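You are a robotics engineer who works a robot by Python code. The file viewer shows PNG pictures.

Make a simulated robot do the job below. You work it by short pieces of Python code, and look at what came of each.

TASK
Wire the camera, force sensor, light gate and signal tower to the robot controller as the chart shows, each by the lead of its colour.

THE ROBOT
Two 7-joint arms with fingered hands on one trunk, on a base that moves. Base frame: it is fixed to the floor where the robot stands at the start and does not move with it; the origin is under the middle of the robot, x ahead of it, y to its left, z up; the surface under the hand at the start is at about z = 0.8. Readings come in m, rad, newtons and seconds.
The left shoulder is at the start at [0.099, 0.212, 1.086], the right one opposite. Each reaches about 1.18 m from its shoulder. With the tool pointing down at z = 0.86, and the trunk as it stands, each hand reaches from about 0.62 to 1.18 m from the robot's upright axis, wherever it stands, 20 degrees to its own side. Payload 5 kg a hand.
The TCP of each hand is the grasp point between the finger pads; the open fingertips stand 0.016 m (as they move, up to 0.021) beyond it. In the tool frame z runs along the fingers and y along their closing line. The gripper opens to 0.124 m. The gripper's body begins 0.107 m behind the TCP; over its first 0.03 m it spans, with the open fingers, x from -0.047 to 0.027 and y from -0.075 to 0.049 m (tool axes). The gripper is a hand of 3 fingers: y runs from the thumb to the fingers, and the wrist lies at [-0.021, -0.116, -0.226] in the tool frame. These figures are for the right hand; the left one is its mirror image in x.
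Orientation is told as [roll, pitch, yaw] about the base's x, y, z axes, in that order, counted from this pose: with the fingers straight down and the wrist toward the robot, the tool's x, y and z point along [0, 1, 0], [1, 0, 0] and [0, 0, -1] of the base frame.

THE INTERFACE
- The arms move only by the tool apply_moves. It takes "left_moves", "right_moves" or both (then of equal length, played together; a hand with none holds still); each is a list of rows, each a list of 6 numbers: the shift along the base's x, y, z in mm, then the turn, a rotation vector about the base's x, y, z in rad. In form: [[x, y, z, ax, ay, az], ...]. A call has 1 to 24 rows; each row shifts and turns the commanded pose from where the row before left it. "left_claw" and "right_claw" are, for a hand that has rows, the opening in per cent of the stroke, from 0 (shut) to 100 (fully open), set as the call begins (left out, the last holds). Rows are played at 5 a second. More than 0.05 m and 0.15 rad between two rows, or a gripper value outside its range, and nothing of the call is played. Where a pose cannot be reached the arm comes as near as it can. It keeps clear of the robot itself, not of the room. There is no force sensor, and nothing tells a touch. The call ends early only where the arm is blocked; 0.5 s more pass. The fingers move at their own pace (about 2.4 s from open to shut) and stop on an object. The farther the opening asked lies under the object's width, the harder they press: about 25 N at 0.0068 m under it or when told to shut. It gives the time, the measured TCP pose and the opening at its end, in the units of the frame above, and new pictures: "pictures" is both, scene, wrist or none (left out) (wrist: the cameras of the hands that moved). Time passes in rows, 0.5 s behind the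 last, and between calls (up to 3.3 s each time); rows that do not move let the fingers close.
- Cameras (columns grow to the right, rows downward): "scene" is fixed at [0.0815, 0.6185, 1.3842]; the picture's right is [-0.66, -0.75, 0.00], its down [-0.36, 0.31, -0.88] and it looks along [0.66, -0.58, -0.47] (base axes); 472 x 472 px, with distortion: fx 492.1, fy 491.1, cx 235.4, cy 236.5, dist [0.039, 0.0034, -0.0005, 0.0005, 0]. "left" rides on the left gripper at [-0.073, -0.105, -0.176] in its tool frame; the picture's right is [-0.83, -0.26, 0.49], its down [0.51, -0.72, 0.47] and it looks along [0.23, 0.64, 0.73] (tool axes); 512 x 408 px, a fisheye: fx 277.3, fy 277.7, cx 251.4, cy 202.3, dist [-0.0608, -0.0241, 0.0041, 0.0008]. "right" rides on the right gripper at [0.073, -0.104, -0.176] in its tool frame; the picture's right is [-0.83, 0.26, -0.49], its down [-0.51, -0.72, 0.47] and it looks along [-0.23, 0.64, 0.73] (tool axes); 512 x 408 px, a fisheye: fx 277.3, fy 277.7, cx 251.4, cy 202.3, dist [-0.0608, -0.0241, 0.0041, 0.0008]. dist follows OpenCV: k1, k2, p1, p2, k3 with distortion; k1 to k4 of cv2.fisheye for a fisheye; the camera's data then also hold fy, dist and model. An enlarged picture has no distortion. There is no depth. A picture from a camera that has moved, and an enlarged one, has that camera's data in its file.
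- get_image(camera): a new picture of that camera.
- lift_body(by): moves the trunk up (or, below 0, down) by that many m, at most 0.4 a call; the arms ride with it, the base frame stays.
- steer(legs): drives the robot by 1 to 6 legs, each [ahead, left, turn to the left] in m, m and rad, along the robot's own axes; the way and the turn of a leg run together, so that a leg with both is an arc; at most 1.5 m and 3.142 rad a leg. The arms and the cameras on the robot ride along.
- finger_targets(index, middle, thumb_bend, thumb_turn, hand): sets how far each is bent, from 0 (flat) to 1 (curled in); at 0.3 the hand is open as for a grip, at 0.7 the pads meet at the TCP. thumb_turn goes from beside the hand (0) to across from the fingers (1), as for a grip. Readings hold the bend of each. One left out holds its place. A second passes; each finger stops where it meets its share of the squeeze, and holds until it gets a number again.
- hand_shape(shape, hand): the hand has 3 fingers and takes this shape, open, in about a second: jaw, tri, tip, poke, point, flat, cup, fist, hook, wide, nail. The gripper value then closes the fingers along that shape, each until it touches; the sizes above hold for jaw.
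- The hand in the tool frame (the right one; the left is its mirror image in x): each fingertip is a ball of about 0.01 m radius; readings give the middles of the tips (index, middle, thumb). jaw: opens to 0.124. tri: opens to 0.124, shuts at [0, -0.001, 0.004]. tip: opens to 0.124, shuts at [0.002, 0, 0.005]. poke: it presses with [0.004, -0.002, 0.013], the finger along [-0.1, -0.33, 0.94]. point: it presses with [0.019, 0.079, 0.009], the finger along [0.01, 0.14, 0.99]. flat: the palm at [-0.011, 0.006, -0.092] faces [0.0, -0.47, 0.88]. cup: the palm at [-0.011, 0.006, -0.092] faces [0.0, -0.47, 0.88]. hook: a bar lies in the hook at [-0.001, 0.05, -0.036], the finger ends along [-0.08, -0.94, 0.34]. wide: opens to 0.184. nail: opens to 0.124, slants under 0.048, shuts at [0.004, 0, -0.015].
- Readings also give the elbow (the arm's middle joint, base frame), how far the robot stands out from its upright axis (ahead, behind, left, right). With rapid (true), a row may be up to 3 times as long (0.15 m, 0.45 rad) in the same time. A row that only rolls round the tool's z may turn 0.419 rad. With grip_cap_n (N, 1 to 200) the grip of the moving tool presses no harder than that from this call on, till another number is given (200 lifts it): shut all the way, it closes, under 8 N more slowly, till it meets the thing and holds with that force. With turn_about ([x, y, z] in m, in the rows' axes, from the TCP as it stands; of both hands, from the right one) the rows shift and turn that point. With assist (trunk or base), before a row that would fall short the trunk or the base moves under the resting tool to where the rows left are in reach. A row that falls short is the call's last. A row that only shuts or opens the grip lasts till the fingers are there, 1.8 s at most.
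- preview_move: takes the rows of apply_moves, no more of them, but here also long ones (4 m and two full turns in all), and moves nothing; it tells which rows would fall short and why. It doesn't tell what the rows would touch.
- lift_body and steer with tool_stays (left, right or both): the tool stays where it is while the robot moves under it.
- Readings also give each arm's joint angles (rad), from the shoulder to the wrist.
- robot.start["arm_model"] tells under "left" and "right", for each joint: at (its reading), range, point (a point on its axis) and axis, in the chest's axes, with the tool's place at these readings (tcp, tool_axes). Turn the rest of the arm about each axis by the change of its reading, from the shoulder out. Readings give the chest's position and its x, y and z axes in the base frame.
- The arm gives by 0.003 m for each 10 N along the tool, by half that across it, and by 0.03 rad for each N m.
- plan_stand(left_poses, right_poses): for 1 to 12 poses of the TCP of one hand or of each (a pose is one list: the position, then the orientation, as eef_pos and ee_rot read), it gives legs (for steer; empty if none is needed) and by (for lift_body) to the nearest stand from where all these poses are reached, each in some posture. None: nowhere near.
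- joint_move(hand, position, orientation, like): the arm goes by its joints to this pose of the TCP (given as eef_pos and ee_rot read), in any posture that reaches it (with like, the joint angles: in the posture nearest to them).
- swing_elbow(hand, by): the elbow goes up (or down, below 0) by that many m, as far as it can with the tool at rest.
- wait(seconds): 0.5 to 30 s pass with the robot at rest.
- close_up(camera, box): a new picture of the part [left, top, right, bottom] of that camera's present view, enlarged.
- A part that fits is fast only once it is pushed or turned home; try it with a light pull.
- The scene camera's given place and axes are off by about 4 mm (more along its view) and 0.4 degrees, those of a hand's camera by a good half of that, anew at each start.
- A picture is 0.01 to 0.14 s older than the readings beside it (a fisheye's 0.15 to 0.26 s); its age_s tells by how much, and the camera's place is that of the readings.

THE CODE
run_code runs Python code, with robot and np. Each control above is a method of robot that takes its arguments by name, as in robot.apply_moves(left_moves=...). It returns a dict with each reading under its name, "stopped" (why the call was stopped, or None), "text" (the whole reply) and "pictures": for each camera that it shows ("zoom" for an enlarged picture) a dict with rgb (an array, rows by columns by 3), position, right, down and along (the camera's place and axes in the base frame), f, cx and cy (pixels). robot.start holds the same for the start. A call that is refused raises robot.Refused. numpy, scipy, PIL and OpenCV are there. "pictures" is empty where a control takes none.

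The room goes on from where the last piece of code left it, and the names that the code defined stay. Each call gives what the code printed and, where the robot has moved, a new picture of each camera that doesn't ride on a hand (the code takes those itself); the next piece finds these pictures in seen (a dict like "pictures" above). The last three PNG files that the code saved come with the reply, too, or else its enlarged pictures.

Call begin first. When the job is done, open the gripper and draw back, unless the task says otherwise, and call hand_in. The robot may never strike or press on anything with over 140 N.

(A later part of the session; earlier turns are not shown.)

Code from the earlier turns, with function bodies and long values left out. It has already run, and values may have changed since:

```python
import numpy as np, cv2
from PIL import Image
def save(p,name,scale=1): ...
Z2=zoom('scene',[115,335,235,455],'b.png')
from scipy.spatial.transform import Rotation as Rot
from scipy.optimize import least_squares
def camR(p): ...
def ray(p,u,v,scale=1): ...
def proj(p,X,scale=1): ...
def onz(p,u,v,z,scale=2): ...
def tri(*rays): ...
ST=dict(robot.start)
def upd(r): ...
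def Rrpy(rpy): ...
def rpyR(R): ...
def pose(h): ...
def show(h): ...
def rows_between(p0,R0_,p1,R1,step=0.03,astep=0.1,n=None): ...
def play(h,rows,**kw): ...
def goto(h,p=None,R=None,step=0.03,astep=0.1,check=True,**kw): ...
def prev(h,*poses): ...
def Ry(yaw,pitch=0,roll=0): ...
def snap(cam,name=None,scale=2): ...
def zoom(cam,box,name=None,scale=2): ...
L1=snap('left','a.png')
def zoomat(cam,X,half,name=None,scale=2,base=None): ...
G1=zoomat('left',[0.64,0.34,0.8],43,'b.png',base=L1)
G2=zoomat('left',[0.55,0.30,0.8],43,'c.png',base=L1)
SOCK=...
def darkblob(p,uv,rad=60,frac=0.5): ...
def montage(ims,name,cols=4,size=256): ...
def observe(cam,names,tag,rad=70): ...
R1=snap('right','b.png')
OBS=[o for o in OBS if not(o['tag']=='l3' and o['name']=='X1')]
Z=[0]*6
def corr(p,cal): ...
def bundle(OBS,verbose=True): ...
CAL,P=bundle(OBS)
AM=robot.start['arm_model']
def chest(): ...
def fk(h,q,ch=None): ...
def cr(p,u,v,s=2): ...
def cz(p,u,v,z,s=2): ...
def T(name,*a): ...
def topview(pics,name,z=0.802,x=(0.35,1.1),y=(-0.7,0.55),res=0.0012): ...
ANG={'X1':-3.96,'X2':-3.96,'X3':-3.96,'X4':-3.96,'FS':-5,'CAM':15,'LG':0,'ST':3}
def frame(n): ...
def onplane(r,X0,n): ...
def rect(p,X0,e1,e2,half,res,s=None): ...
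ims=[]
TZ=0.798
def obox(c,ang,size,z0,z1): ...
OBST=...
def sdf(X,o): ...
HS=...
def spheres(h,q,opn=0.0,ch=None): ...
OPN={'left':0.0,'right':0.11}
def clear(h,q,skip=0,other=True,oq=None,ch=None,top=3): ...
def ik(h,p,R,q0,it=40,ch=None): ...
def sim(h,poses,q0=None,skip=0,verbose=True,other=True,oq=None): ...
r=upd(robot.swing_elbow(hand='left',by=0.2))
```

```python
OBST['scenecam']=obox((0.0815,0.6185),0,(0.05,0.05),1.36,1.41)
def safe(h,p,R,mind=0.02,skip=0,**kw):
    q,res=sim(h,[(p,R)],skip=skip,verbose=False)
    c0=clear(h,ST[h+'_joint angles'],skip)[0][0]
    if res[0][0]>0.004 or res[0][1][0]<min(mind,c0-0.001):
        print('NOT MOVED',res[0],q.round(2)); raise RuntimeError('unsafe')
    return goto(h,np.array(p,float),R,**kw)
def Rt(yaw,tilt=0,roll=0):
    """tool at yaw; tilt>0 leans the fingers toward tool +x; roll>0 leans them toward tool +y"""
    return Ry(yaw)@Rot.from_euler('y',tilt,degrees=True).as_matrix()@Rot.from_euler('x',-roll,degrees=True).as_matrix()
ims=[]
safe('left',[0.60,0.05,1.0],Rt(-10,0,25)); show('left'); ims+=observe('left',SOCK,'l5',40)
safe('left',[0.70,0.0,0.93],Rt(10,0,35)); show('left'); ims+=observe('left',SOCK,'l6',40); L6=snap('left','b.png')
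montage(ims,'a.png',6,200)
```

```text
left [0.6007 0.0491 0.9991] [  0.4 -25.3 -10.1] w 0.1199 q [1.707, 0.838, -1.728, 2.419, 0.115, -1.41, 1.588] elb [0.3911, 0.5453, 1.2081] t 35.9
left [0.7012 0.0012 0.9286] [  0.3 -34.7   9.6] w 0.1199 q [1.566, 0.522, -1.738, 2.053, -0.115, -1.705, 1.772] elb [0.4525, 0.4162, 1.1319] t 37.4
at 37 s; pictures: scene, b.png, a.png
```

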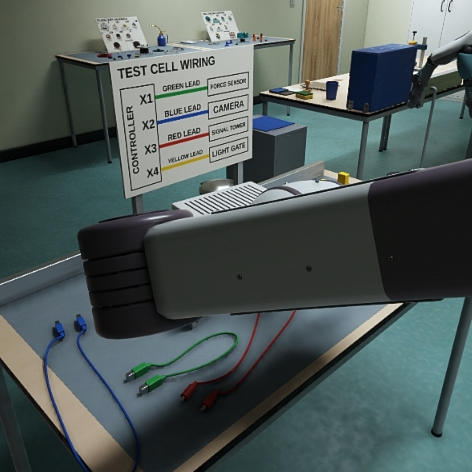

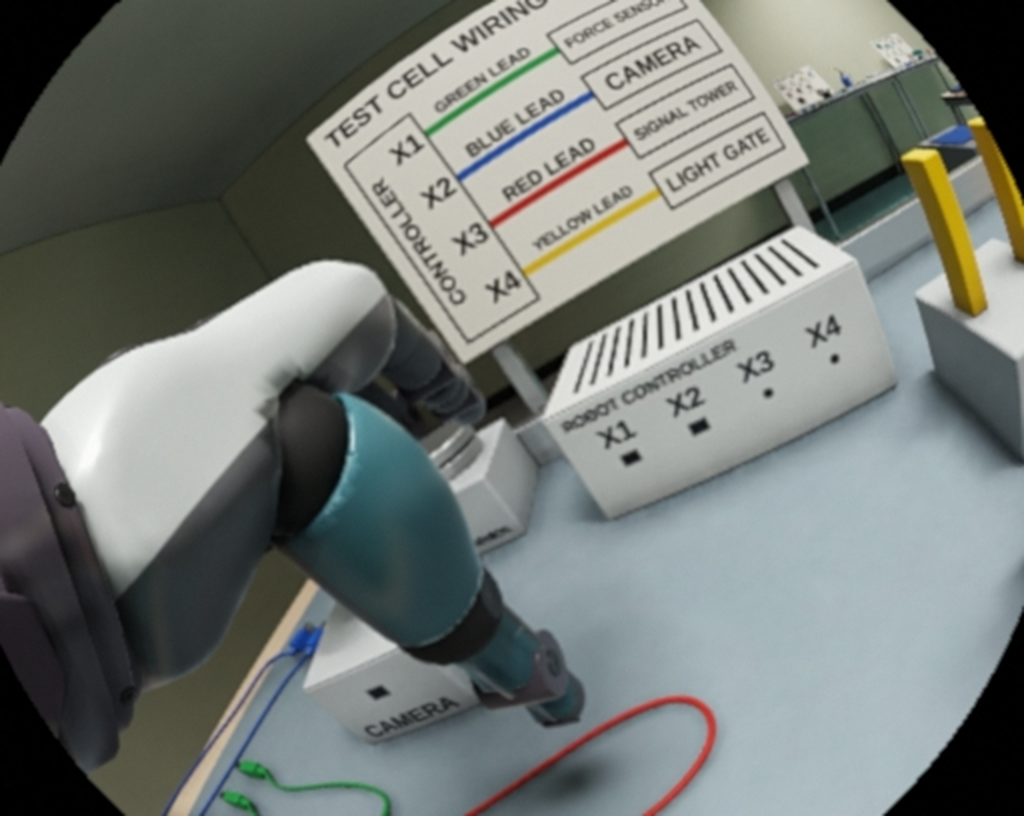

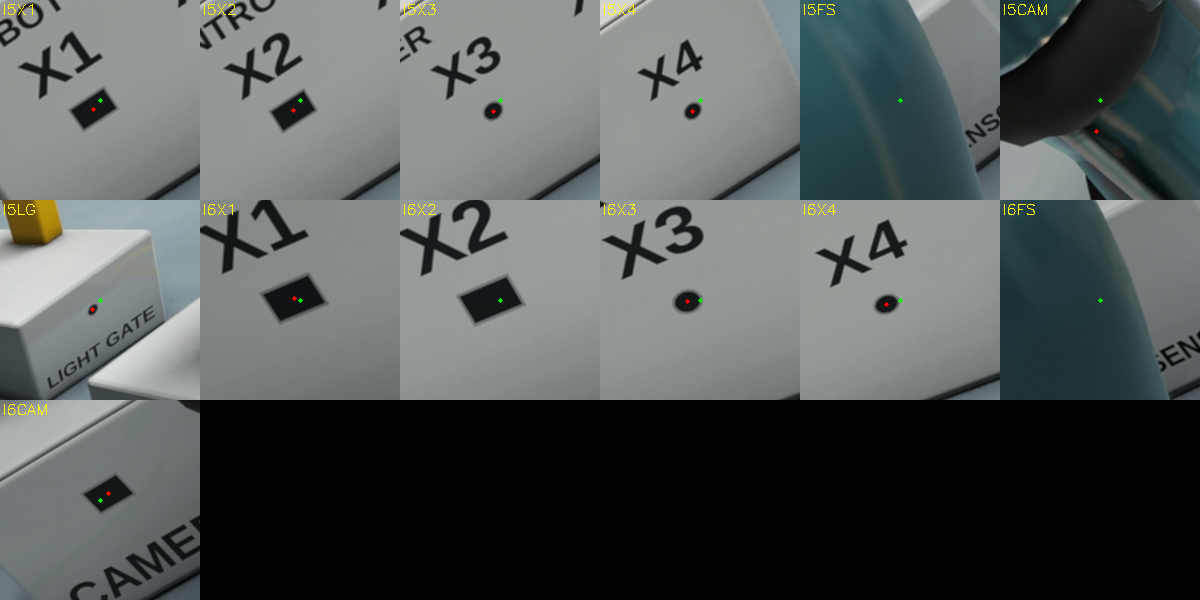

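```python
OBS=[o for o in OBS if not(o['tag']=='l5' and o['name']=='CAM')]
CAL,P=bundle(OBS,False); SOCK.update({k:list(v) for k,v in P.items()})
ims=[]
prev('left',([0.55,-0.05,1.0],Rt(-30,0,25)))
safe('left',[0.55,-0.05,1.0],Rt(-30,0,25)); show('left'); ims+=observe('left',SOCK,'l7',55)
safe('left',[0.62,0.30,1.08],Rt(0,0,0)); show('left')
montage(ims,'a.png',6,200)
q=np.array(ST['right_joint angles']); qf=q.copy(); qf[4]+=np.pi; qf[5]*=-1; qf[6]+=np.pi
print(q,qf,fk('right',qf)[0],pose('right')[0])
```

```text
every row is in reach
left fingertips at the last pose, as now bent (base frame): [[0.604, -0.081, 1.026], [0.532, -0.025, 1.051], [0.494, -0.018, 0.969]]
left [ 0.5497 -0.0508  1.0001] [ -0.3 -25.  -30. ] w 0.1199 q [1.761, 0.735, -1.787, 2.438, 0.127, -1.204, 1.503] elb [0.4249, 0.5061, 1.2151] t 39.6
left [0.6198 0.3014 1.0814] [ 0.1 -0.3 -0.3] w 0.1199 q [2.115, 1.295, -1.726, 2.255, 1.045, -1.192, 1.068] elb [0.2211, 0.6624, 1.3151] t 42.7
[ 1.67   1.501 -1.14   2.098 -1.885  1.182 -2.496] [ 1.67    1.501  -1.14    2.098   1.2566 -1.182   0.6456] [ 0.6208 -0.4506  1.1289] [ 0.621  -0.4493  1.1284]
at 43 s; pictures: scene, a.png
```

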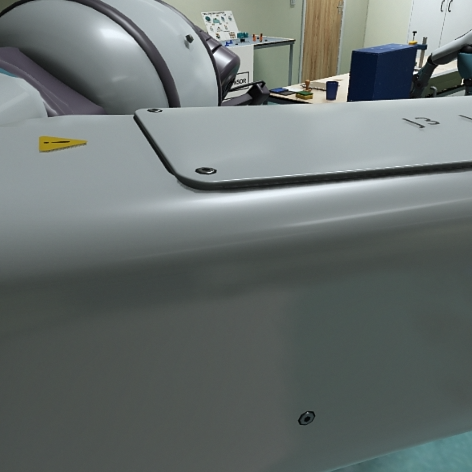

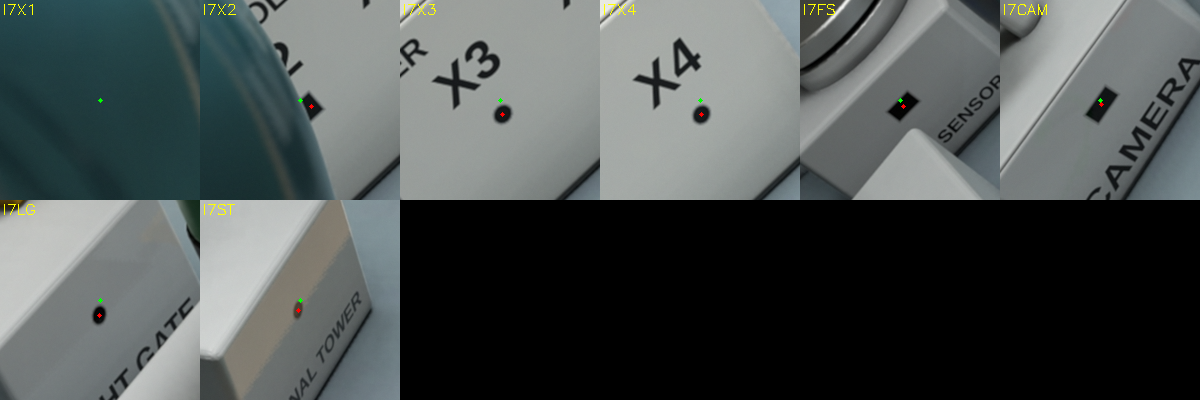

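```python
OBS=[o for o in OBS if not(o['tag']=='l7' and o['name']=='X2')]
CAL,P=bundle(OBS); SOCK.update({k:list(v) for k,v in P.items()})
safe('right',[0.66,-0.55,1.25],Rt(0,0,20)); show('right')
q=np.array(ST['right_joint angles']); qf=q.copy(); qf[4]+=np.pi; qf[5]*=-1; qf[6]+=np.pi
print(qf)
try:
    r=upd(robot.joint_move(hand='right',position=ST['right_eef_pos'],orientation=ST['right_ee_rot'],like=[float(x) for x in qf])); show('right')
except robot.Refused as e: print(e)
```

```text
scene [-0.   5.5  3.8  8.8 -4.9 -0.6] sd [2.7 2.2 3.5 2.9 2.6 2.6]
left [-1.   1.4 -3.8 -1.4  3.3 -0.1] sd [0.8 1.  1.5 1.9 1.9 1.7]
right [-0.3  2.3  1.9  0.8  1.4  3.4] sd [1.5 1.5 1.6 2.3 2.6 2.2]
CAM [0.7086 0.1563 0.844 ] [0.8 0.8 1.7]
FS [0.9053 0.1616 0.8436] [1.1 1.1 1.9]
LG [ 0.7169 -0.2945  0.8444] [1.2 1.  1.7]
ST [ 0.5351 -0.2724  0.8442] [2.  2.6 3.1]
X1 [ 0.8718 -0.013   0.844 ] [1.  1.  1.7]
X2 [ 0.8681 -0.0669  0.844 ] [1.1 1.  1.7]
X3 [ 0.8644 -0.1208  0.844 ] [1.2 1.  1.7]
X4 [ 0.8606 -0.1747  0.8441] [1.2 1.  1.7]
l1X1:0.1 l1X2:0.0 l1X3:0.2 l1X4:0.2 l1FS:0.1 l1CAM:0.2 r0X1:0.0 r0X2:0.1 r0X3:0.1 r0X4:0.1 r0FS:0.3 r0CAM:0.1 r0LG:0.1 sX1:0.1 sX2:0.2 sX3:0.1 sX4:0.1 sCAM:0.1 sLG:0.1 sST:0.1 l2X1:0.1 l2X2:0.1 l2X3:0.2 l2X4:0.2 l2CAM:0.2 r1X1:0.1 r1X2:0.1 r1X3:0.1 r1X4:0.1 r1FS:0.0 r1LG:0.1 l3X2:0.1 l3X3:0.2 l3X4:0.2 l3CAM:0.3 l4X1:0.2 sFS:0.2 l5X1:0.1 l5X2:0.1 l5X3:0.0 l5X4:0.1 l5LG:0.1 l6X1:0.1 l6X3:0.1 l6X4:0.1 l6CAM:0.1 l7X3:0.2 l7X4:0.1 l7FS:0.2 l7CAM:0.3 l7LG:0.1 l7ST:0.0
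{'l1': [0.6, -0.1, -0.2, 1.1, 0.1, -0.2], 'l2': [-0.1, 0.2, 0.2, -0.5, 0.3, 1.5], 'l3': [-0.2, 0.3, 0.8, -1.5, 2.2, -0.6], 'l4': [0.2, -0.7, 0.0, -5.9, -0.2, -0.3], 'l5': [-0.1, 0.7, -0.1, 2.2, -0.8, -1.7], 'l6': [-0.0, -0.6, -0.4, -0.8, 1.1, 3.0], 'l7': [-0.2, 0.1, -0.3, 3.4, -2.1, -1.0], 'r0': [0.0, 0.0, 0.4, -0.8, -0.1, -1.6], 'r1': [-0.0, 0.0, -0.3, 0.9, 0.3, 2.3]}
right [ 0.6605 -0.5506  1.2529] [ -0.1 -20.   -0.2] w 0.1237 q [1.695, 1.632, -1.04, 1.979, -1.845, 0.897, -2.676] elb [0.0629, -0.6904, 1.3101] t 44.4
[ 1.695   1.632  -1.04    1.979   1.2966 -0.897   0.4656]
right [ 0.6606 -0.55    1.2529] [ -0.2 -19.7  -0.1] w 0.1238 q [1.55, 1.634, -0.899, 1.976, 1.302, -0.892, 0.466] elb [0.0642, -0.6911, 1.3191] t 50.0
at 50 s; pictures: scene
```

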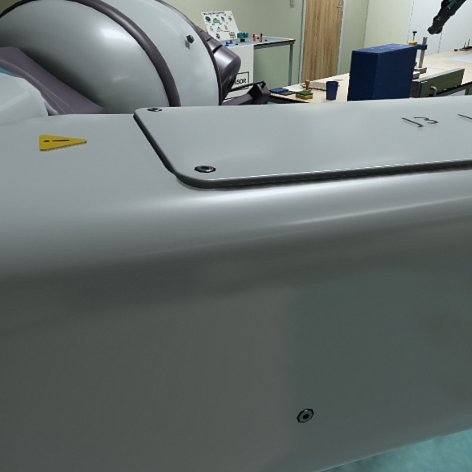

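```python
import inspect
def virt(p,X,half,size=600,up=(0,0,1),already=False):
    q=p if already else corr(p,CAL); o=np.array(q['position']); a=np.array(X)-o; D=np.linalg.norm(a); a/=D
    r=np.cross(a,up); r/=np.linalg.norm(r); d=np.cross(a,r); f=size/2/(half/D); c=(size-1)/2
    U,V=np.meshgrid(np.arange(size),np.arange(size))
    W=o+((U.reshape(-1,1)-c)/f*r+(V.reshape(-1,1)-c)/f*d+a)
    uv=proj(q,W).astype(np.float32).reshape(size,size,2)
    im=cv2.remap(p['rgb'],uv[...,0],uv[...,1],cv2.INTER_CUBIC)
    return dict(rgb=im,position=o,right=r,down=d,along=a,f=f,cx=c,cy=c,src=p,poses={h:pose(h) for h in('left','right')})
def look(cam,X,half=0.035,size=600,up=(0,0,1)):
    b=snap(cam); bc=corr(b,CAL); X=np.array(X,float); D=np.linalg.norm(X-bc['position']); u,v=proj(bc,X); H,W=b['rgb'].shape[:2]
    hp=int(max(1.3*half/D*b['f']+3,24))
    u=np.clip(u,hp,W-hp); v=np.clip(v,hp,H-hp)
    z=zoom(cam,[u-hp,v-hp,u+hp,v+hp]); return virt(z,X,half,size,up)
def gam(im,g=0.7): return np.clip(255*(im/255.)**g,0,255).astype(np.uint8)
def side(ims,name):
    Image.fromarray(np.hstack(ims)).save(name)
def ticks(im,step=50):
    im=im.copy(); H,W=im.shape[:2]
    for x in range(0,W,step):
        for y in range(0,H,step): cv2.circle(im,(x,y),1,(255,255,0),-1)
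    for x in range(100,W,100): cv2.putText(im,str(x),(x-14,12),0,0.4,(255,255,0),1); cv2.putText(im,str(x),(0,x+4),0,0.4,(255,255,0),1)
    return im
CAMT={}
for h,p in [('left',L1),('right',R1)]:
    t,R=p['tcp']; CAMT[h]=(R.T@(p['position']-t),R.T@camR(p))
print(CAMT)
def visible(C,X,occl,margin=0.004,near=0.012):
    L=np.linalg.norm(X-C); ts=np.arange(near,L-0.03,0.004)[:,None]; Pn=X+(C-X)/L*ts
    m=min(sdf(Pn,o).min() for k,o in OBST.items())
    if occl is not None: m=min(m,(np.linalg.norm(Pn[:,None]-occl[0][None],axis=-1)-occl[1][None]).min())
    return m
def viewposes(h,X,az,el,dists=(0.28,0.33,0.39,0.46),oq=None,n=5,mind=0.035):
    """camera of hand h seen from X at azimuth az, elevation el"""
    X=np.array(X,float); a=np.radians(az); e=np.radians(el); u=np.array([np.cos(a)*np.cos(e),np.sin(a)*np.cos(e),np.sin(e)])
    cp,cR=CAMT[h]; q0=np.array(ST[h+'_joint angles']); out=[]; sg=1 if h=='right' else -1
    lim=np.array(AM[h]['range'])
    for D in dists:
        C=X+u*D
        for (ax,ay) in [(-22,0),(-35,5),(-25,-22),(-30,25),(-5,-30)]:
            dc=np.array([sg*np.tan(np.radians(ax)),np.tan(np.radians(ay)),1]); dc/=np.linalg.norm(dc); dt=cR@dc
            Rb=Rot.align_vectors([-u],[dt])[0].as_matrix()
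            for ro in np.arange(0,360,20):
                R=Rot.from_rotvec(u*np.radians(ro)).as_matrix()@Rb; p=C-R@cp
                if min(sdf(p[None],o)[0] for o in OBST.values())<mind+0.02: continue
                w=p+R@np.array([-0.021*sg,-0.116,-0.226])
                if w[2]<0.93 or w[0]<0.27: continue
                ang=np.linalg.norm(Rot.from_matrix(R@pose(h)[1].T).as_rotvec())
                if ang>2.3: continue
                q,er=ik(h,p,R,q0,it=45)
                if er>0.002: continue
                c=clear(h,q,0,True,oq)
                if c[0][0]<mind: continue
                lm=np.minimum(q-lim[:,0],lim[:,1]-q).min()
                cost=D*6+0.15*np.linalg.norm(q-q0)+0.004*np.hypot(ax,ay)-3*min(c[0][0],0.08)+2*max(0,0.2-lm)
                out.append((cost,p,R,D,c[0],q))
        if len(out)>=n: break
    out.sort(key=lambda t:t[0]); return out[:n]
def goview(h,X,az,el,mind=0.03,**kw):
    c=viewposes(h,X,az,el,mind=mind,**kw); p0,R0_=pose(h)
    for cost,p,R,D,cl,q in c:
        Rm=Rot.from_rotvec(0.5*Rot.from_matrix(R@R0_.T).as_rotvec()).as_matrix()@R0_
        for path in ([(p,R)],[((p+p0)/2+[0,0,0.08],Rm),(p,R)],[(np.r_[p0[:2],max(p0[2],1.1)],R0_),(np.r_[p[:2],max(p[2],1.1)],R),(p,R)],[(np.r_[0.5,p0[1],max(p0[2],1.1)],R0_),(np.r_[0.5,p[1],max(p[2],1.1)],R),(p,R)]):
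            qq,res=sim(h,path,verbose=False)
            if max(r[0] for r in res)<0.003 and min(r[1][0] for r in res)>min(mind-0.005,clear(h,ST[h+'_joint angles'])[0][0]-0.002):
                rows=[]; a,A=p0,R0_
                for b,B in path: rows+=rows_between(a,A,b,B,n=1); a,A=b,B
                t=robot.preview_move(**{h+'_moves':rows})['text']
                if 'every row is in reach' not in t: continue
                for b,B in path: goto(h,b,B)
                print('view D',D,'clear',clear(h,ST[h+'_joint angles'])[:2]); show(h); return True
    print('NO VIEW',len(c)); return False
upd(robot.hand_shape(shape='tip',hand='right')); upd(robot.apply_moves(right_moves=[Z],right_claw=5)); OPN['right']=0
import time; t=time.time()
goview('right',SOCK['X3'],190,40); print(time.time()-t)
ims=observe('right',SOCK,'r2',60); snap('right','b.png'); montage(ims,'a.png',6,200)
```

```text
{'left': (array([-0.0729, -0.1053, -0.1748]), array([[-0.8308,  0.5057,  0.2323],
       [-0.2604, -0.7221,  0.6409],
       [ 0.4919,  0.472 ,  0.7317]])), 'right': (array([ 0.0727, -0.1046, -0.1753]), array([[-0.829 , -0.5091, -0.2316],
       [ 0.2638, -0.721 ,  0.6407],
       [-0.4932,  0.47  ,  0.732 ]]))}
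view D 0.28 clear [(0.04, 'tower', 'fore6'), (0.051, 'ctrl', 'hand0')]
right [ 0.8627 -0.1513  0.9656] [-51.2   2.8  63.3] w 0.0073 q [1.532, 0.773, -1.374, 1.775, 0.442, -0.84, -0.117] elb [0.3936, -0.519, 1.1575] t 58.2
4.639629364013672
at 58 s; pictures: scene, b.png, a.png
```

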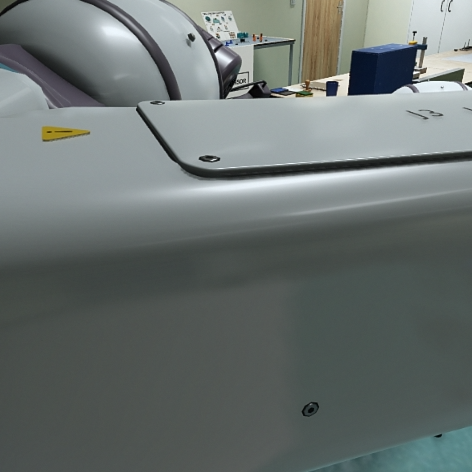

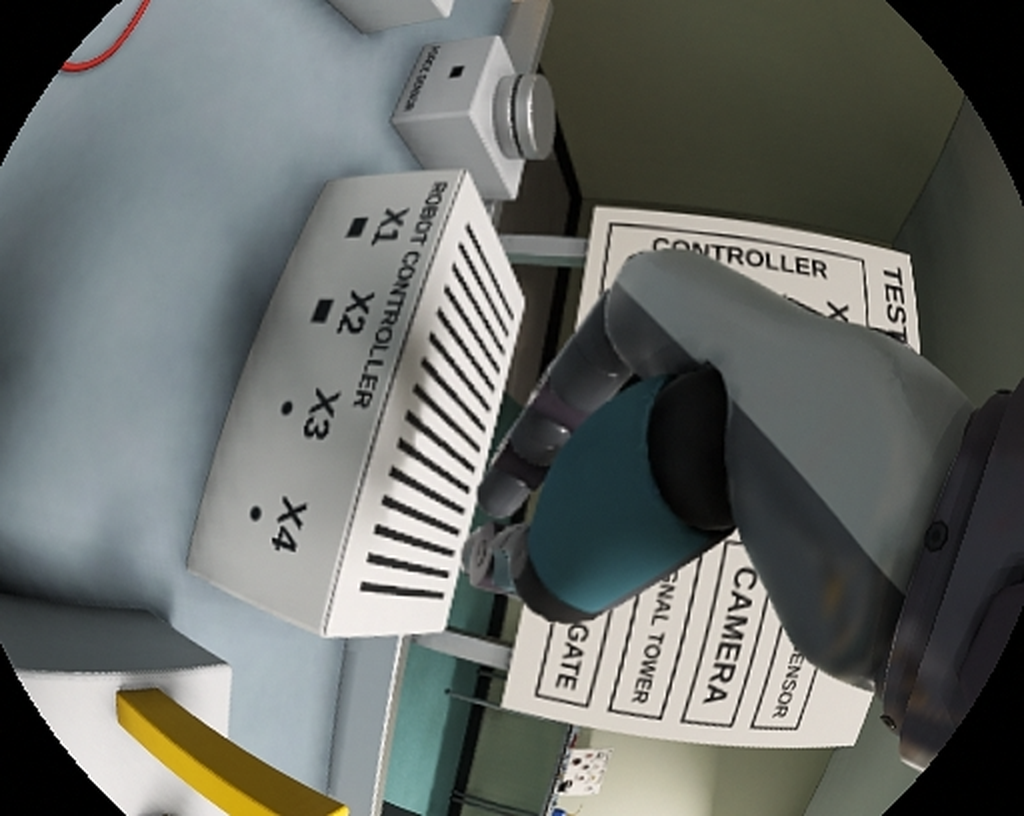

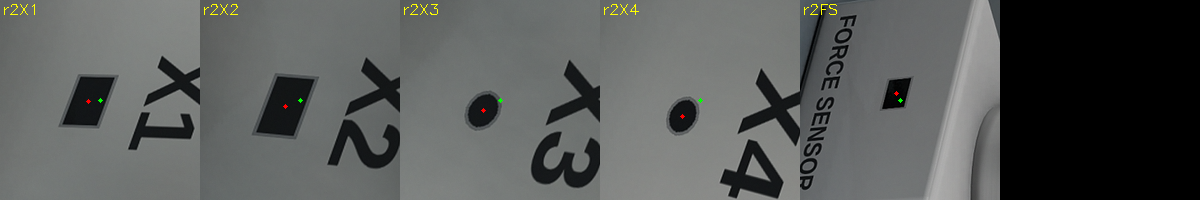

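```python
def bundle(OBS,verbose=True):
    names=sorted({o['name'] for o in OBS}); cams=['scene','left','right']
    tags=sorted({o['tag'] for o in OBS if o['cam']!='scene'})
    def un(x):
        cal={c:x[6*i:6*i+6] for i,c in enumerate(cams)}
        P={n:x[18+3*i:21+3*i] for i,n in enumerate(names)}
        k=18+3*len(names); T={t:x[k+6*i:k+6*i+6] for i,t in enumerate(tags)}
        return cal,P,T
    org=np.array([o['p']['position'] for o in OBS]); Rc=np.array([camR(o['p']) for o in OBS])
    dc=np.array([camR(o['p']).T@ray(o['p'],*o['uv'])[1] for o in OBS])
    Rt_=np.array([np.eye(3) if o['cam']=='scene' else o['p']['tcp'][1] for o in OBS])
    tc=np.array([o['p']['position'] if o['cam']=='scene' else o['p']['tcp'][0] for o in OBS])
    def f(x,det=False):
        cal,P,T=un(x)
        c=np.array([cal[o['cam']] for o in OBS]); t=np.array([T.get(o['tag'],np.zeros(6)) if o['cam']!='scene' else np.zeros(6) for o in OBS]); X=np.array([P[o['name']] for o in OBS])
        og=org+np.einsum('nij,nj->ni',Rt_,c[:,:3]); d=np.einsum('nij,nj->ni',Rc,Rot.from_rotvec(c[:,3:]).apply(dc))
        Q=Rot.from_rotvec(t[:,3:]); og=tc+t[:,:3]+Q.apply(og-tc); d=Q.apply(d)
        v=X-og; e=np.cross(v,d)
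        if det: return np.linalg.norm(e,axis=1)*1000
        r=list((e/np.linalg.norm(v,axis=1)[:,None]/0.0004).ravel())
        r+=list(cal['scene'][:3]/0.005)+list(cal['scene'][3:]/0.007)
        for c in ['left','right']: r+=list(cal[c][:3]/0.0025)+list(cal[c][3:]/0.004)
        for t in tags: r+=list(T[t][:3]/0.0006)+list(T[t][3:]/0.002)
        for n in names: r+=list((P[n]-SOCK[n])/0.05)
        return np.array(r)
    x0=np.r_[np.zeros(18),np.concatenate([SOCK[n] for n in names]),np.zeros(6*len(tags))]
    s=least_squares(f,x0,loss='soft_l1',f_scale=2.5,x_scale=0.001)
    cal,P,T=un(s.x); sd=np.sqrt(np.diag(np.linalg.inv(s.jac.T@s.jac))); cs,Ps,_=un(sd)
    if verbose:
        for c in cams: print(c,(cal[c]*1000).round(1),'sd',(cs[c]*1000).round(1))
        for n in names: print(n,P[n],(Ps[n]*1000).round(1))
        print('big',' '.join(f"{o['tag']}{o['name']}:{d:.1f}" for o,d in zip(OBS,f(s.x,True)) if d>0.3))
        print({t:(T[t]*1000).round(1).tolist() for t in tags})
    return cal,P
goview('right',SOCK['CAM'],215,30); ims=observe('right',SOCK,'r3',60)
goview('right',SOCK['ST'],215,40); ims+=observe('right',SOCK,'r4',60)
montage(ims,'a.png',6,200)
```

```text
view D 0.28 clear [(0.078, 'camhead', 'hand1'), (0.08, 'tower', 'fore3')]
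right [0.5964 0.2061 0.9194] [-60.7  24.5 130.3] w 0.0073 q [1.733, 0.442, -1.829, 2.035, 0.567, -0.586, -0.791] elb [0.4915, -0.3852, 1.1927] t 61.7
NO VIEW 5
at 62 s; pictures: scene, a.png
```

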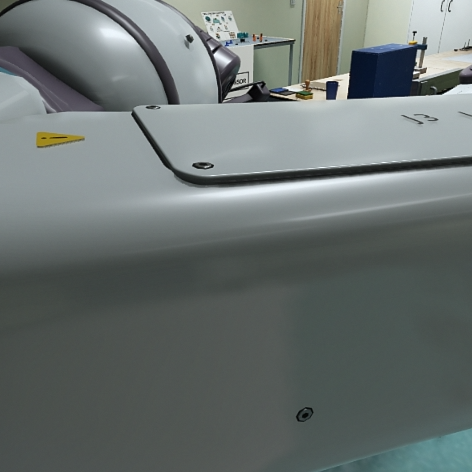

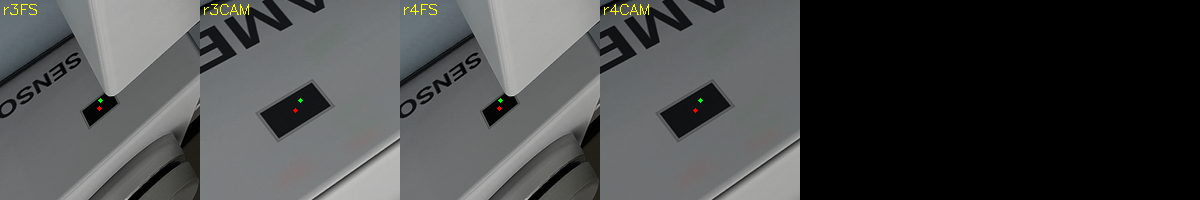

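```python
OBS=[o for o in OBS if o['tag']!='r4' and not(o['tag']=='r3' and o['name']=='FS')]
CAL,P=bundle(OBS); SOCK.update({k:list(v) for k,v in P.items()})
goview('right',[0.55,0.29,0.805],255,45,dists=(0.33,0.39))
Xr=[0.55,0.295,0.805]
Va=look('right',Xr,0.045); Vb=look('left',Xr,0.045,up=(1,0,0))
side([ticks(Va['rgb']),ticks(Vb['rgb'])],'a.png'); snap('right','b.png',1.5)
```

```text
scene [ 0.8  4.5  4.4  8.  -3.8  0.3] sd [2.3 1.9 3.  2.5 2.3 2.3]
left [-2.   1.6 -4.6 -2.1  4.1  1.4] sd [0.9 0.8 1.3 1.8 1.9 1.7]
right [-1.3  3.6  1.  -2.7 -2.   2.7] sd [1.  1.  1.2 2.  2.  1.9]
CAM [0.7076 0.1556 0.8449] [0.5 0.8 1.3]
FS [0.9038 0.1606 0.8445] [0.8 1.  1.4]
LG [ 0.7158 -0.2951  0.8447] [1.  0.7 1.2]
ST [ 0.5341 -0.2729  0.8444] [1.6 2.2 2.5]
X1 [ 0.8704 -0.0138  0.8445] [0.8 0.8 1.3]
X2 [ 0.8667 -0.0676  0.8445] [0.9 0.8 1.3]
X3 [ 0.8629 -0.1215  0.8444] [0.9 0.8 1.3]
X4 [ 0.8591 -0.1754  0.8445] [1.  0.8 1.3]
big 
{'l1': [-0.1, 0.7, 0.0, -0.9, -1.3, -1.1], 'l2': [0.1, -0.3, -0.1, 1.6, 0.6, -1.3], 'l3': [-0.2, -0.9, -1.0, 1.5, 3.7, 0.4], 'l4': [0.3, 1.5, -0.1, 3.3, -0.6, 2.8], 'l5': [0.7, -0.4, 0.5, -2.0, -2.3, 0.6], 'l6': [-1.5, 0.2, -0.0, 2.4, 3.2, -1.2], 'l7': [0.0, -0.5, 0.8, -2.3, -4.3, 0.5], 'r0': [-0.2, -0.3, -0.2, -1.2, 1.1, 0.2], 'r1': [-0.2, -0.3, 0.3, 2.6, -1.4, -1.8], 'r2': [0.5, 0.9, -0.1, -1.6, -0.3, -0.1], 'r3': [0.2, -0.5, -0.2, -0.3, 0.1, -0.5]}
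view D 0.33 clear [(0.085, 'lefthand1', 'hand5'), (0.143, 'camhead', 'hand3')]
right [0.5384 0.2604 0.9653] [-54.5  17.9 141.2] w 0.0073 q [1.932, 0.326, -1.904, 2.044, 0.899, -0.454, -0.834] elb [0.5197, -0.3339, 1.2765] t 63.1
at 63 s; pictures: scene, a.png, b.png
```

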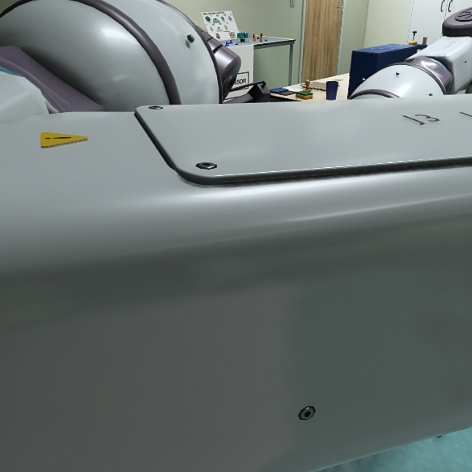

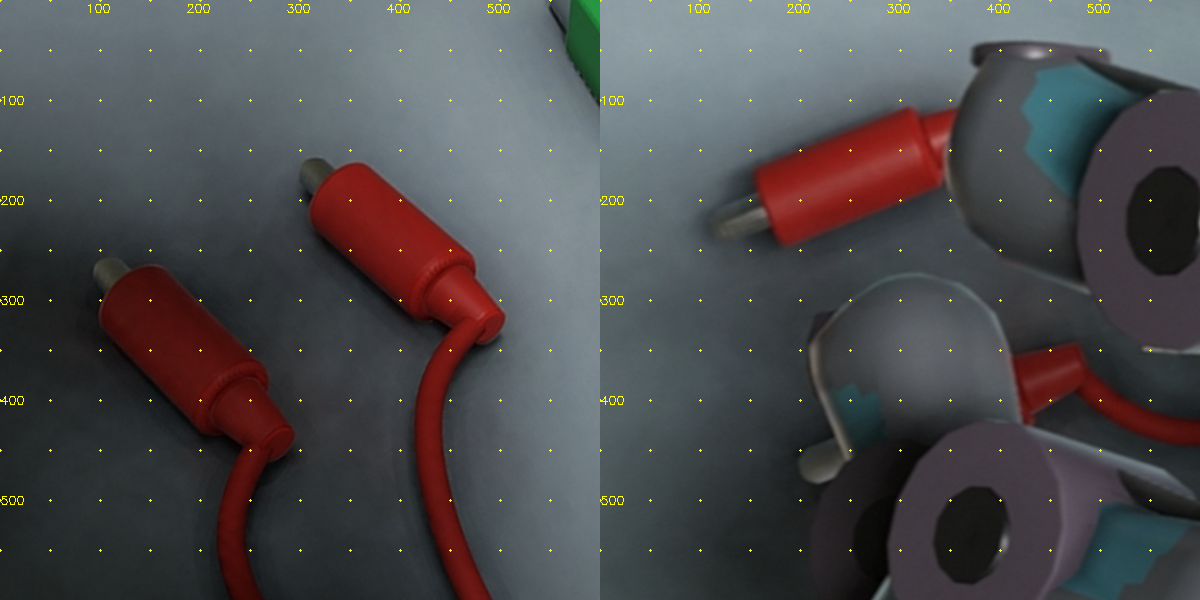

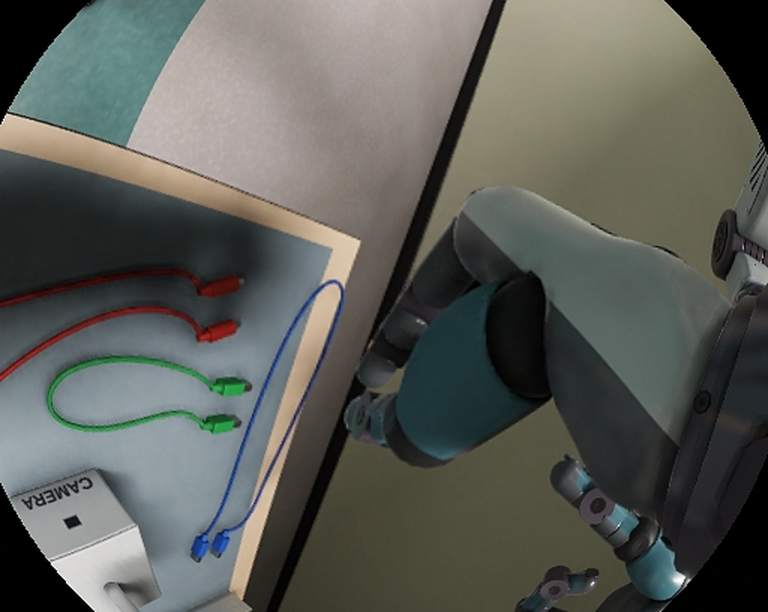

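```python
from scipy.ndimage import map_coordinates, gaussian_filter, gaussian_filter1d
from scipy.spatial import ConvexHull
th=np.linspace(0,2*np.pi,32,endpoint=False)
def ring(s,r): return np.c_[np.full(32,s),r*np.cos(th),r*np.sin(th)]
def rrect(s,w,h,b):
    pts=[]
    for sy,sz,a0 in [(1,1,0),(-1,1,90),(-1,-1,180),(1,-1,270)]:
        for a in np.radians(a0+np.array([0,30,60,90])): pts.append([s,sy*(w/2-b)+b*np.cos(a),sz*(h/2-b)+b*np.sin(a)])
    return np.array(pts)
DIM={'bar':np.array([25.,5.9,9.5,4.3,2.8]),'rj':np.array([26.,14.5,11.5,10,4.3,2.8])}
TIP={'bar':9.5,'rj':12.5}
def model(kind,d=None):
    d=DIM[kind] if d is None else d; t=TIP[kind]
    if kind=='bar':
        L,r,Lr,r1,r2=d
        parts=[np.vstack([ring(0,r-0.3),ring(-0.3,r),ring(-L+0.6,r),ring(-L,r-0.6)]),np.vstack([ring(-L,r1),ring(-L-Lr,r2)]),np.vstack([ring(0,2.75),ring(t-1.5,2.75),ring(t,1.5)])]
    else:
        L,w,h,Lr,r1,r2=d
        parts=[np.vstack([rrect(0,w-2,h-2,.1),rrect(-.3,w-.6,h-.6,.7),rrect(-1,w,h,1),rrect(-L+1,w,h,1),rrect(-L+.3,w-.6,h-.6,.7),rrect(-L,w-2,h-2,.1)]),np.vstack([ring(-L,r1),ring(-L-Lr,r2)]),np.vstack([rrect(0,11.7,8,.3),rrect(t-2,11.7,8,.3),rrect(t,9.7,4,.3)])]
    return [p/1000 for p in parts]
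def chroma(im,col):
    f=im.astype(float); R,G,B=f[...,0],f[...,1],f[...,2]; s=(R+G+B)/3+25
    c={'red':R-np.maximum(G,B),'green':G-(R+B)/2-0.5*np.maximum(B-R,0),'blue':B-(R+G)/2,'yellow':(R+G)/2-B}[col]
    return gaussian_filter(c/np.sqrt(s*80),0.8)
def Rplug(yaw,pitch=0,roll=0): return Rot.from_euler('xyz',[roll,-pitch,yaw],degrees=True).as_matrix()
def angs(R):
    e=Rot.from_matrix(R).as_euler('xyz',degrees=True); return np.array([e[2],-e[1],e[0]]).round(1)
def toworld(V,p,R,hand):
    if hand is None: return p,R
    t,Q=V['poses'][hand]; return t+Q@p,Q@R
def overlay(V,kind,p,R,hand=None,sock=None,g=0.75,pts=None):
    im=gam(V['rgb'],g).copy(); p,R=toworld(V,p,R,hand)
    for part in model(kind):
        uv=proj(V,p+part@R.T); h=uv[ConvexHull(uv).vertices]
        cv2.polylines(im,[np.round(h*16).astype(np.int32)],True,(0,255,255),1,cv2.LINE_AA,4)
    if pts is not None:
        for u in pts: cv2.circle(im,(int(round(u[0])),int(round(u[1]))),1,(255,255,255),-1)
    return im
def fitplug(Vs,kind,col,p,R,hand=None,fitdim=False,zfix=None,flat=False,shift=0.0006,rng=(3,2,1,0.7,0.7),thr=0.16,pts=None,prior=None,verbose=True):
    p=np.array(p,float); R=np.array(R); d=DIM[kind].copy(); nd=len(d); offs=np.zeros((len(Vs),2))
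    Cs=[chroma(V['rgb'],col) for V in Vs]; pI,RI=p.copy(),R.copy()
    for rg in rng:
        data=[]; parts=model(kind,d)
        for k,(V,C) in enumerate(zip(Vs,Cs)):
            pw,Rw=toworld(V,p,R,hand); ppm=V['f']/np.linalg.norm(pw-V['position'])/1000
            uvs=[proj(V,pw+pt@Rw.T)+offs[k]*ppm for pt in parts]; hs=[ConvexHull(u) for u in uvs]; rec=[]
            for j in (0,1):
                vs=hs[j].vertices; uv=uvs[j]; acc=0
                for a,b in zip(vs,np.roll(vs,-1)):
                    e=uv[b]-uv[a]; L=np.linalg.norm(e); n=np.array([e[1],-e[0]])/max(L,1e-9)
                    while acc<L:
                        t=acc/L; acc+=0.7*ppm; x=uv[a]+t*e
                        if (hs[1-j].equations@np.r_[x,1]).max()<0.4*ppm: continue
                        if (hs[2].equations@np.r_[x,1]).max()<0 and (Rw[:,0]@(V['position']-pw))>0: continue
                        s=np.arange(-rg*ppm-3,rg*ppm+3,0.5); q=x+s[:,None]*n
                        if q.min()<1 or q.max()>C.shape[0]-2: continue
                        pr=map_coordinates(C,q[:,::-1].T,order=1); g=-gaussian_filter1d(pr,2,order=1); i=g.argmax()
                        if i<3 or i>len(s)-4: continue
                        hi,lo=pr[:i].max(),pr[i:].min()
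                        if hi-lo<thr or lo>0.45*hi: continue
                        rec.append((j,a,b,t,n[0],n[1],q[i,0],q[i,1]))
                    acc-=L
            data.append((np.array(rec).reshape(-1,8),ppm))
        def un(x): return p+x[:3]/1000,R@Rot.from_rotvec(x[3:6]/50).as_matrix(),d+(x[6:6+nd] if fitdim else 0),offs+x[6+nd:].reshape(-1,2)
        def f(x):
            pp,RR,dd,oo=un(x); parts=model(kind,dd); r=[]
            for k,(V,(rec,ppm)) in enumerate(zip(Vs,data)):
                pw,Rw=toworld(V,pp,RR,hand)
                for j in (0,1):
                    m=rec[rec[:,0]==j]
                    if len(m)==0: continue
                    uv=proj(V,pw+parts[j]@Rw.T)+oo[k]*ppm
                    xx=uv[m[:,1].astype(int)]*(1-m[:,3:4])+uv[m[:,2].astype(int)]*m[:,3:4]
                    r+=list(((xx-m[:,6:8])*m[:,4:6]).sum(1)/ppm/0.15)
                for (kk,loc,u) in (pts or []):
                    if kk==k: r+=list(np.tile((proj(V,pw+Rw@np.array(loc)/1000)+oo[k]*ppm-u)/ppm/0.3,6))
            r+=list(np.tile(oo.ravel()/(shift*1000)/3,9))+list(x[6:6+nd]*(0.3 if fitdim else 10))+list(x[:6]*0.02)
            if kind=='bar': r.append(x[3]*10)
            if zfix is not None: r+=[(pp[2]-zfix)/0.0005]*20
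            if flat: r+=[RR[2,0]/0.01]*20
            if prior is not None: r+=list(np.tile((pp-pI)/np.array(prior[0])/3,9))+list(np.tile(Rot.from_matrix(RR@RI.T).as_rotvec()/np.array(prior[1])/3,9))
            return np.array(r)
        s=least_squares(f,np.zeros(6+nd+2*len(Vs)),loss='cauchy',f_scale=max(1.5,rg*2.5),max_nfev=25)
        p,R,d,offs=un(s.x)
    if verbose: print('fit',p,angs(R) if hand is None else R[:,0],'n',[len(a[0]) for a in data],'med',np.median(np.abs(s.fun[:sum(len(a[0]) for a in data)])*0.15).round(2),'offs',offs.round(1).tolist(),d.round(2) if fitdim else '')
    ims=[]
    for k,V in enumerate(Vs):
        V2=dict(V); V2['cx']=V['cx']+offs[k,0]*data[k][1]; V2['cy']=V['cy']+offs[k,1]*data[k][1]
        old=DIM[kind]; DIM[kind]=d; ims.append(overlay(V2,kind,p,R,hand,pts=data[k][0][:,6:8])); DIM[kind]=old
    return dict(p=p,R=R,d=d,ims=ims,offs=offs)
Vs=[Va,virt(G2,Xr,0.045,up=(1,0,0)),virt(Z2,Xr,0.045)]
a=onz(Va,335,190,0.8055,1); b=onz(Va,487,325,0.8055,1); print(a,b)
rA=fitplug(Vs,'bar','red',a,Rplug(np.degrees(np.arctan2(*(a-b)[1::-1]))),fitdim=True,flat=True)
a=onz(Va,128,297,0.8055,1); b=onz(Va,275,442,0.8055,1); print(a,b)
rB=fitplug(Vs,'bar','red',a,Rplug(np.degrees(np.arctan2(*(a-b)[1::-1]))),fitdim=True,flat=True)
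side(rA['ims'],'a.png')
Xg=[0.64,0.335,0.805]; Vg=[look('right',Xg,0.045),virt(G1,Xg,0.045,up=(1,0,0)),virt(Z2,Xg,0.045)]
gB=fitplug(Vg,'rj','green',[0.6175,0.3465,0.8065],Rplug(92,0,90),fitdim=True,flat=True)
side(gB['ims'],'b.png')
```

```text
[0.562  0.3167 0.8055] [0.5751 0.2818 0.8055]
fit [0.5634 0.3144 0.8065] [110.7  -0.   -0. ] n [116, 118, 105] med 0.03 offs [[-1.2, 0.5], [-0.1, -0.3], [-0.6, -0.0]] [25.75  6.3  10.31  4.45  2.85]
[0.5253 0.302  0.8055] [0.5388 0.2679 0.8055]
fit [0.5273 0.3004 0.8062] [110.7   0.    0.1] n [115, 118, 102] med 0.04 offs [[-1.3, 0.1], [-0.3, -0.3], [-0.9, -0.2]] [25.7   6.33 10.27  4.44  2.9 ]
fit [0.6187 0.3465 0.8079] [91.9  0.1 90.6] n [117, 131, 111] med 0.04 offs [[-1.0, 0.4], [-0.4, -0.5], [-0.9, 0.1]] [25.51 14.59 11.46 10.07  4.33  2.85]
at 63 s; pictures: a.png, b.png
```

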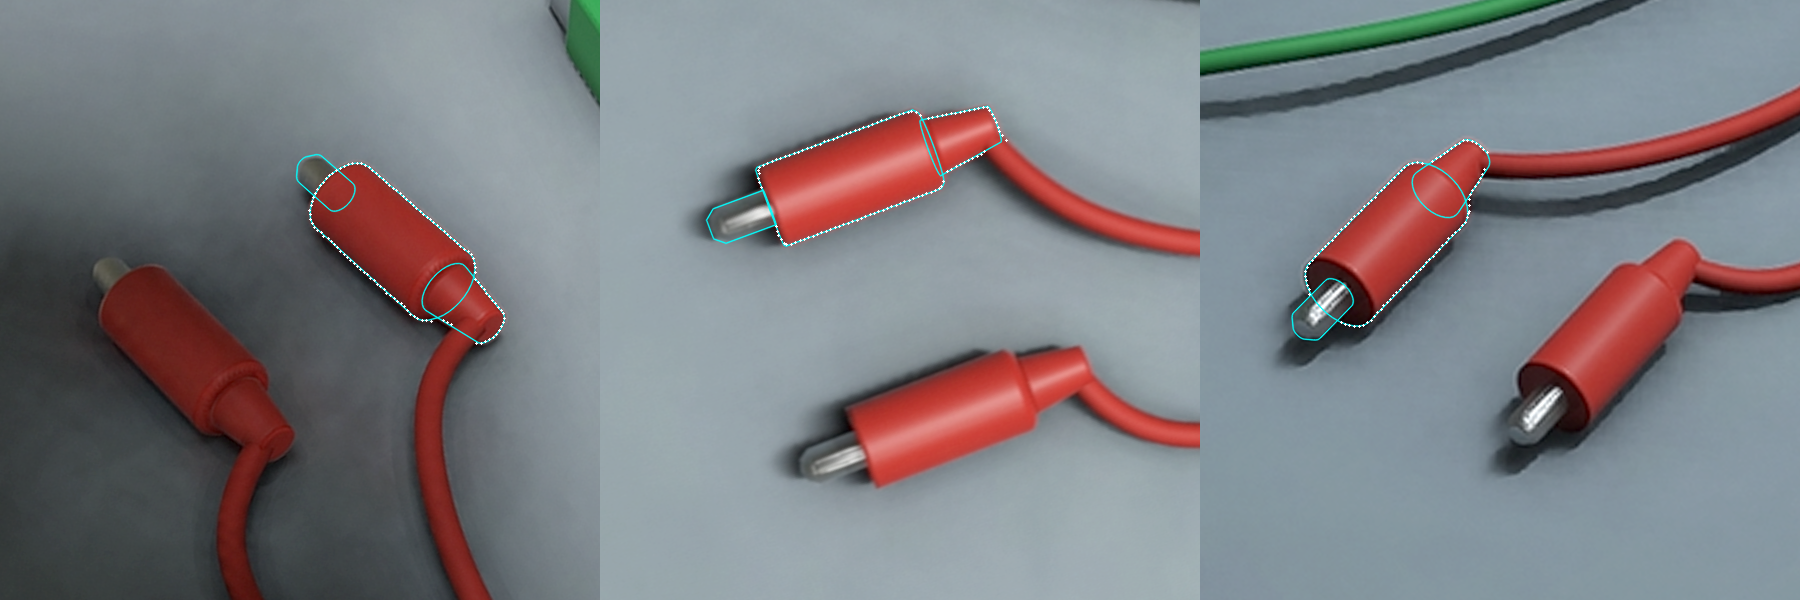

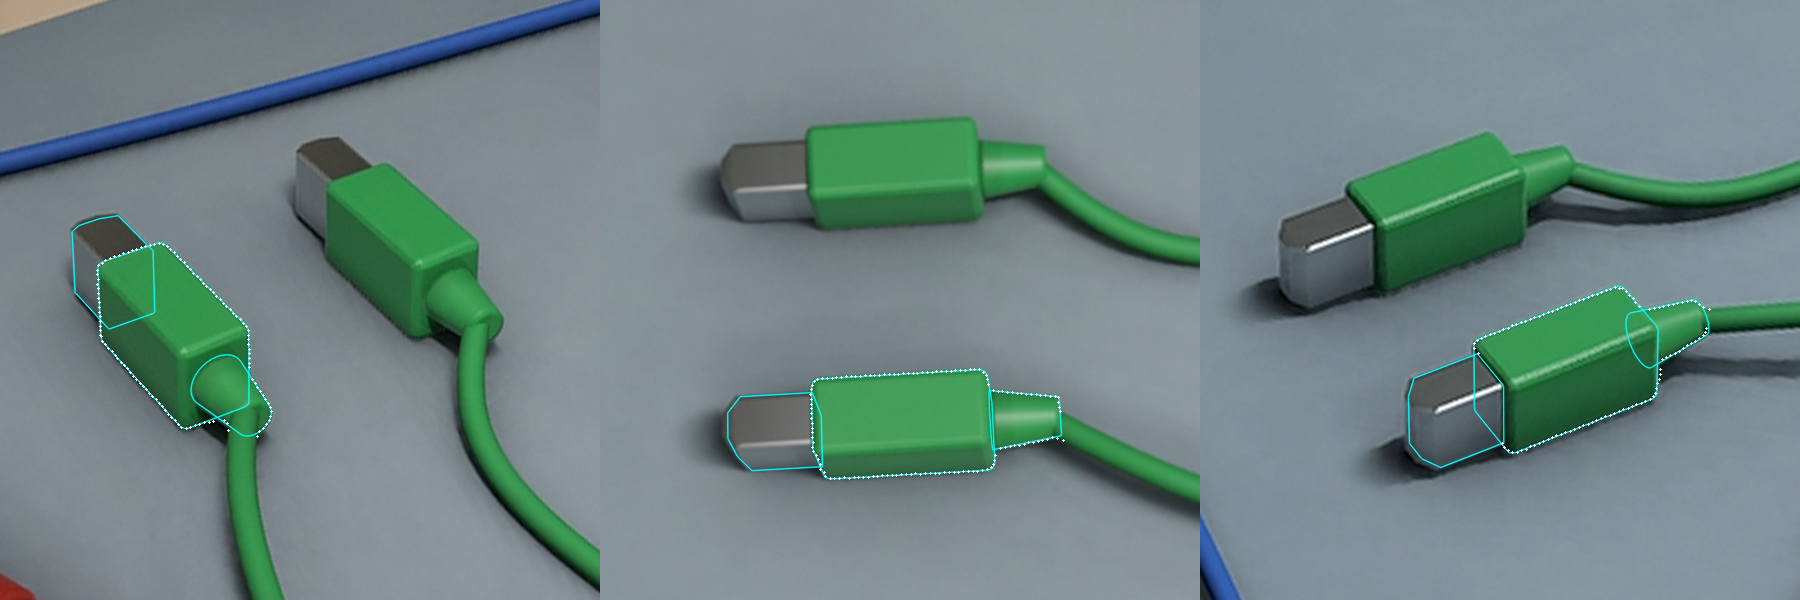

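```python
DIM['bar']=np.array([25.7,6.3,10.3,4.45,2.87]); DIM['rj']=np.array([25.5,14.6,11.5,10.1,4.33,2.85]); TIP['rj']=13.; TIP['bar']=9.3
TZ=0.800; OBST['table']=obox((0.80,-0.095),3.1,(0.64,1.18),0.75,TZ)
def claw(h,v,cap=None,n=1):
    kw={h+'_claw':v}
    if cap is not None: kw['grip_cap_n']=cap
    r=upd(robot.apply_moves(**{h+'_moves':[Z]*n},**kw)); return r
def tips(h): return np.array(ST[h+'_fingertips'])
TT={}
for v in [30,20,16,12,8,16]:
    claw('left',v,n=3); TT[v]=(ST['left_gripper_width'],tips('left')); t=tips('left'); print(v,ST['left_gripper_width'],t[0],t[2],np.linalg.norm(t[0]-t[2]))
OPN['left']=0.008
def gframe(t):
    y=t[0]-t[2]; y/=np.linalg.norm(y); z=np.array([0,0,1.]); z=z-y*(z@y); z/=np.linalg.norm(z); return (t[0]+t[2])/2,np.array([np.cross(y,z),y,z]).T
GM={}; GM['left']=gframe((TT[12][1]+TT[8][1]*0.3)/1.3); print(GM)
def grasp(h,p,yaw,back,zc,tilt,sgn=1,roll=0):
    d=np.array([np.cos(np.radians(yaw)),np.sin(np.radians(yaw)),0]); c=np.array(p)-d*back; c[2]=zc
    m,G=GM[h]; R=Rt(yaw-90*sgn,tilt*sgn,roll)@G.T; return c-R@m,R
pg,Rg=grasp('left',rA['p'],110.7,0.0165,0.811,20)
q,_=sim('left',[(pg+[0,0,0.1],Rg),(pg,Rg)],skip=2,other=False)
goview('right',[0.568,0.30,0.81],280,25,dists=(0.36,0.42,0.48),oq=q)
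_=sim('left',[(pg+[0,0,0.1],Rg),(pg,Rg)],skip=2)
```

```text
30 0.0366 [-0.0013  0.0284  0.0053] [-0.0006 -0.0282  0.0034] 0.056636207500149575
20 0.0232 [-0.0019  0.019   0.0046] [-0.0002 -0.0201  0.0031] 0.039165673746279404
16 0.0171 [-0.0023  0.0208  0.0055] [ 0.0002 -0.0208  0.0048] 0.041680930891715935
12 0.0141 [-0.0037  0.0095  0.0032] [-0.0016 -0.0113  0.001 ] 0.02102117979562517
8 0.0101 [-0.0034  0.0149  0.005 ] [ 0.001  -0.015   0.0032] 0.03027556770731145
16 0.0202 [-0.0025  0.0191  0.0048] [-0.0004 -0.0215  0.0037] 0.040669152929462396
{'left': (array([-0.0023, -0.0007,  0.0026]), array([[ 0.9935, -0.1137,  0.0104],
       [ 0.1141,  0.9893, -0.0905],
       [-0.    ,  0.0911,  0.9958]]))}
[0.569  0.3003 0.9142] err 0.000 path (0.044, 'scenecam', 'upper5') end [(0.112, 'camhead', 'hand9'), (0.118, 'table', 'hand3'), (0.138, 'cambox', 'hand2')] q [ 1.86  0.99 -1.93  2.3   0.56 -1.78  1.73] elb [0.34 0.59 1.26]
[0.569  0.3003 0.8142] err 0.000 path (0.018, 'table', 'hand3') end [(0.018, 'table', 'hand3'), (0.101, 'cambox', 'hand8'), (0.108, 'camhead', 'hand9')] q [ 1.73  0.93 -2.01  2.17  0.42 -1.7   1.82] elb [0.36 0.58 1.21]
view D 0.42 clear [(0.04, 'camhead', 'hand1'), (0.058, 'tower', 'fore6')]
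right [0.6519 0.1363 1.0356] [-84.6   5.2 143.9] w 0.0073 q [2.042, 0.609, -2.152, 1.88, 0.787, 0.49, -0.998] elb [0.4667, -0.4627, 1.3129] t 73.0
[0.569  0.3003 0.9142] err 0.000 path (0.022, 'righthand8', 'hand13') end [(0.022, 'righthand8', 'hand13'), (0.112, 'camhead', 'hand9'), (0.118, 'table', 'hand3')] q [ 1.86  0.99 -1.93  2.29  0.56 -1.78  1.73] elb [0.34 0.59 1.26]
[0.569  0.3003 0.8142] err 0.000 path (0.018, 'table', 'hand3') end [(0.018, 'table', 'hand3'), (0.065, 'righthand4', 'fore7'), (0.101, 'cambox', 'hand8')] q [ 1.73  0.93 -2.01  2.17  0.42 -1.69  1.82] elb [0.36 0.58 1.21]
at 73 s; pictures: scene
```

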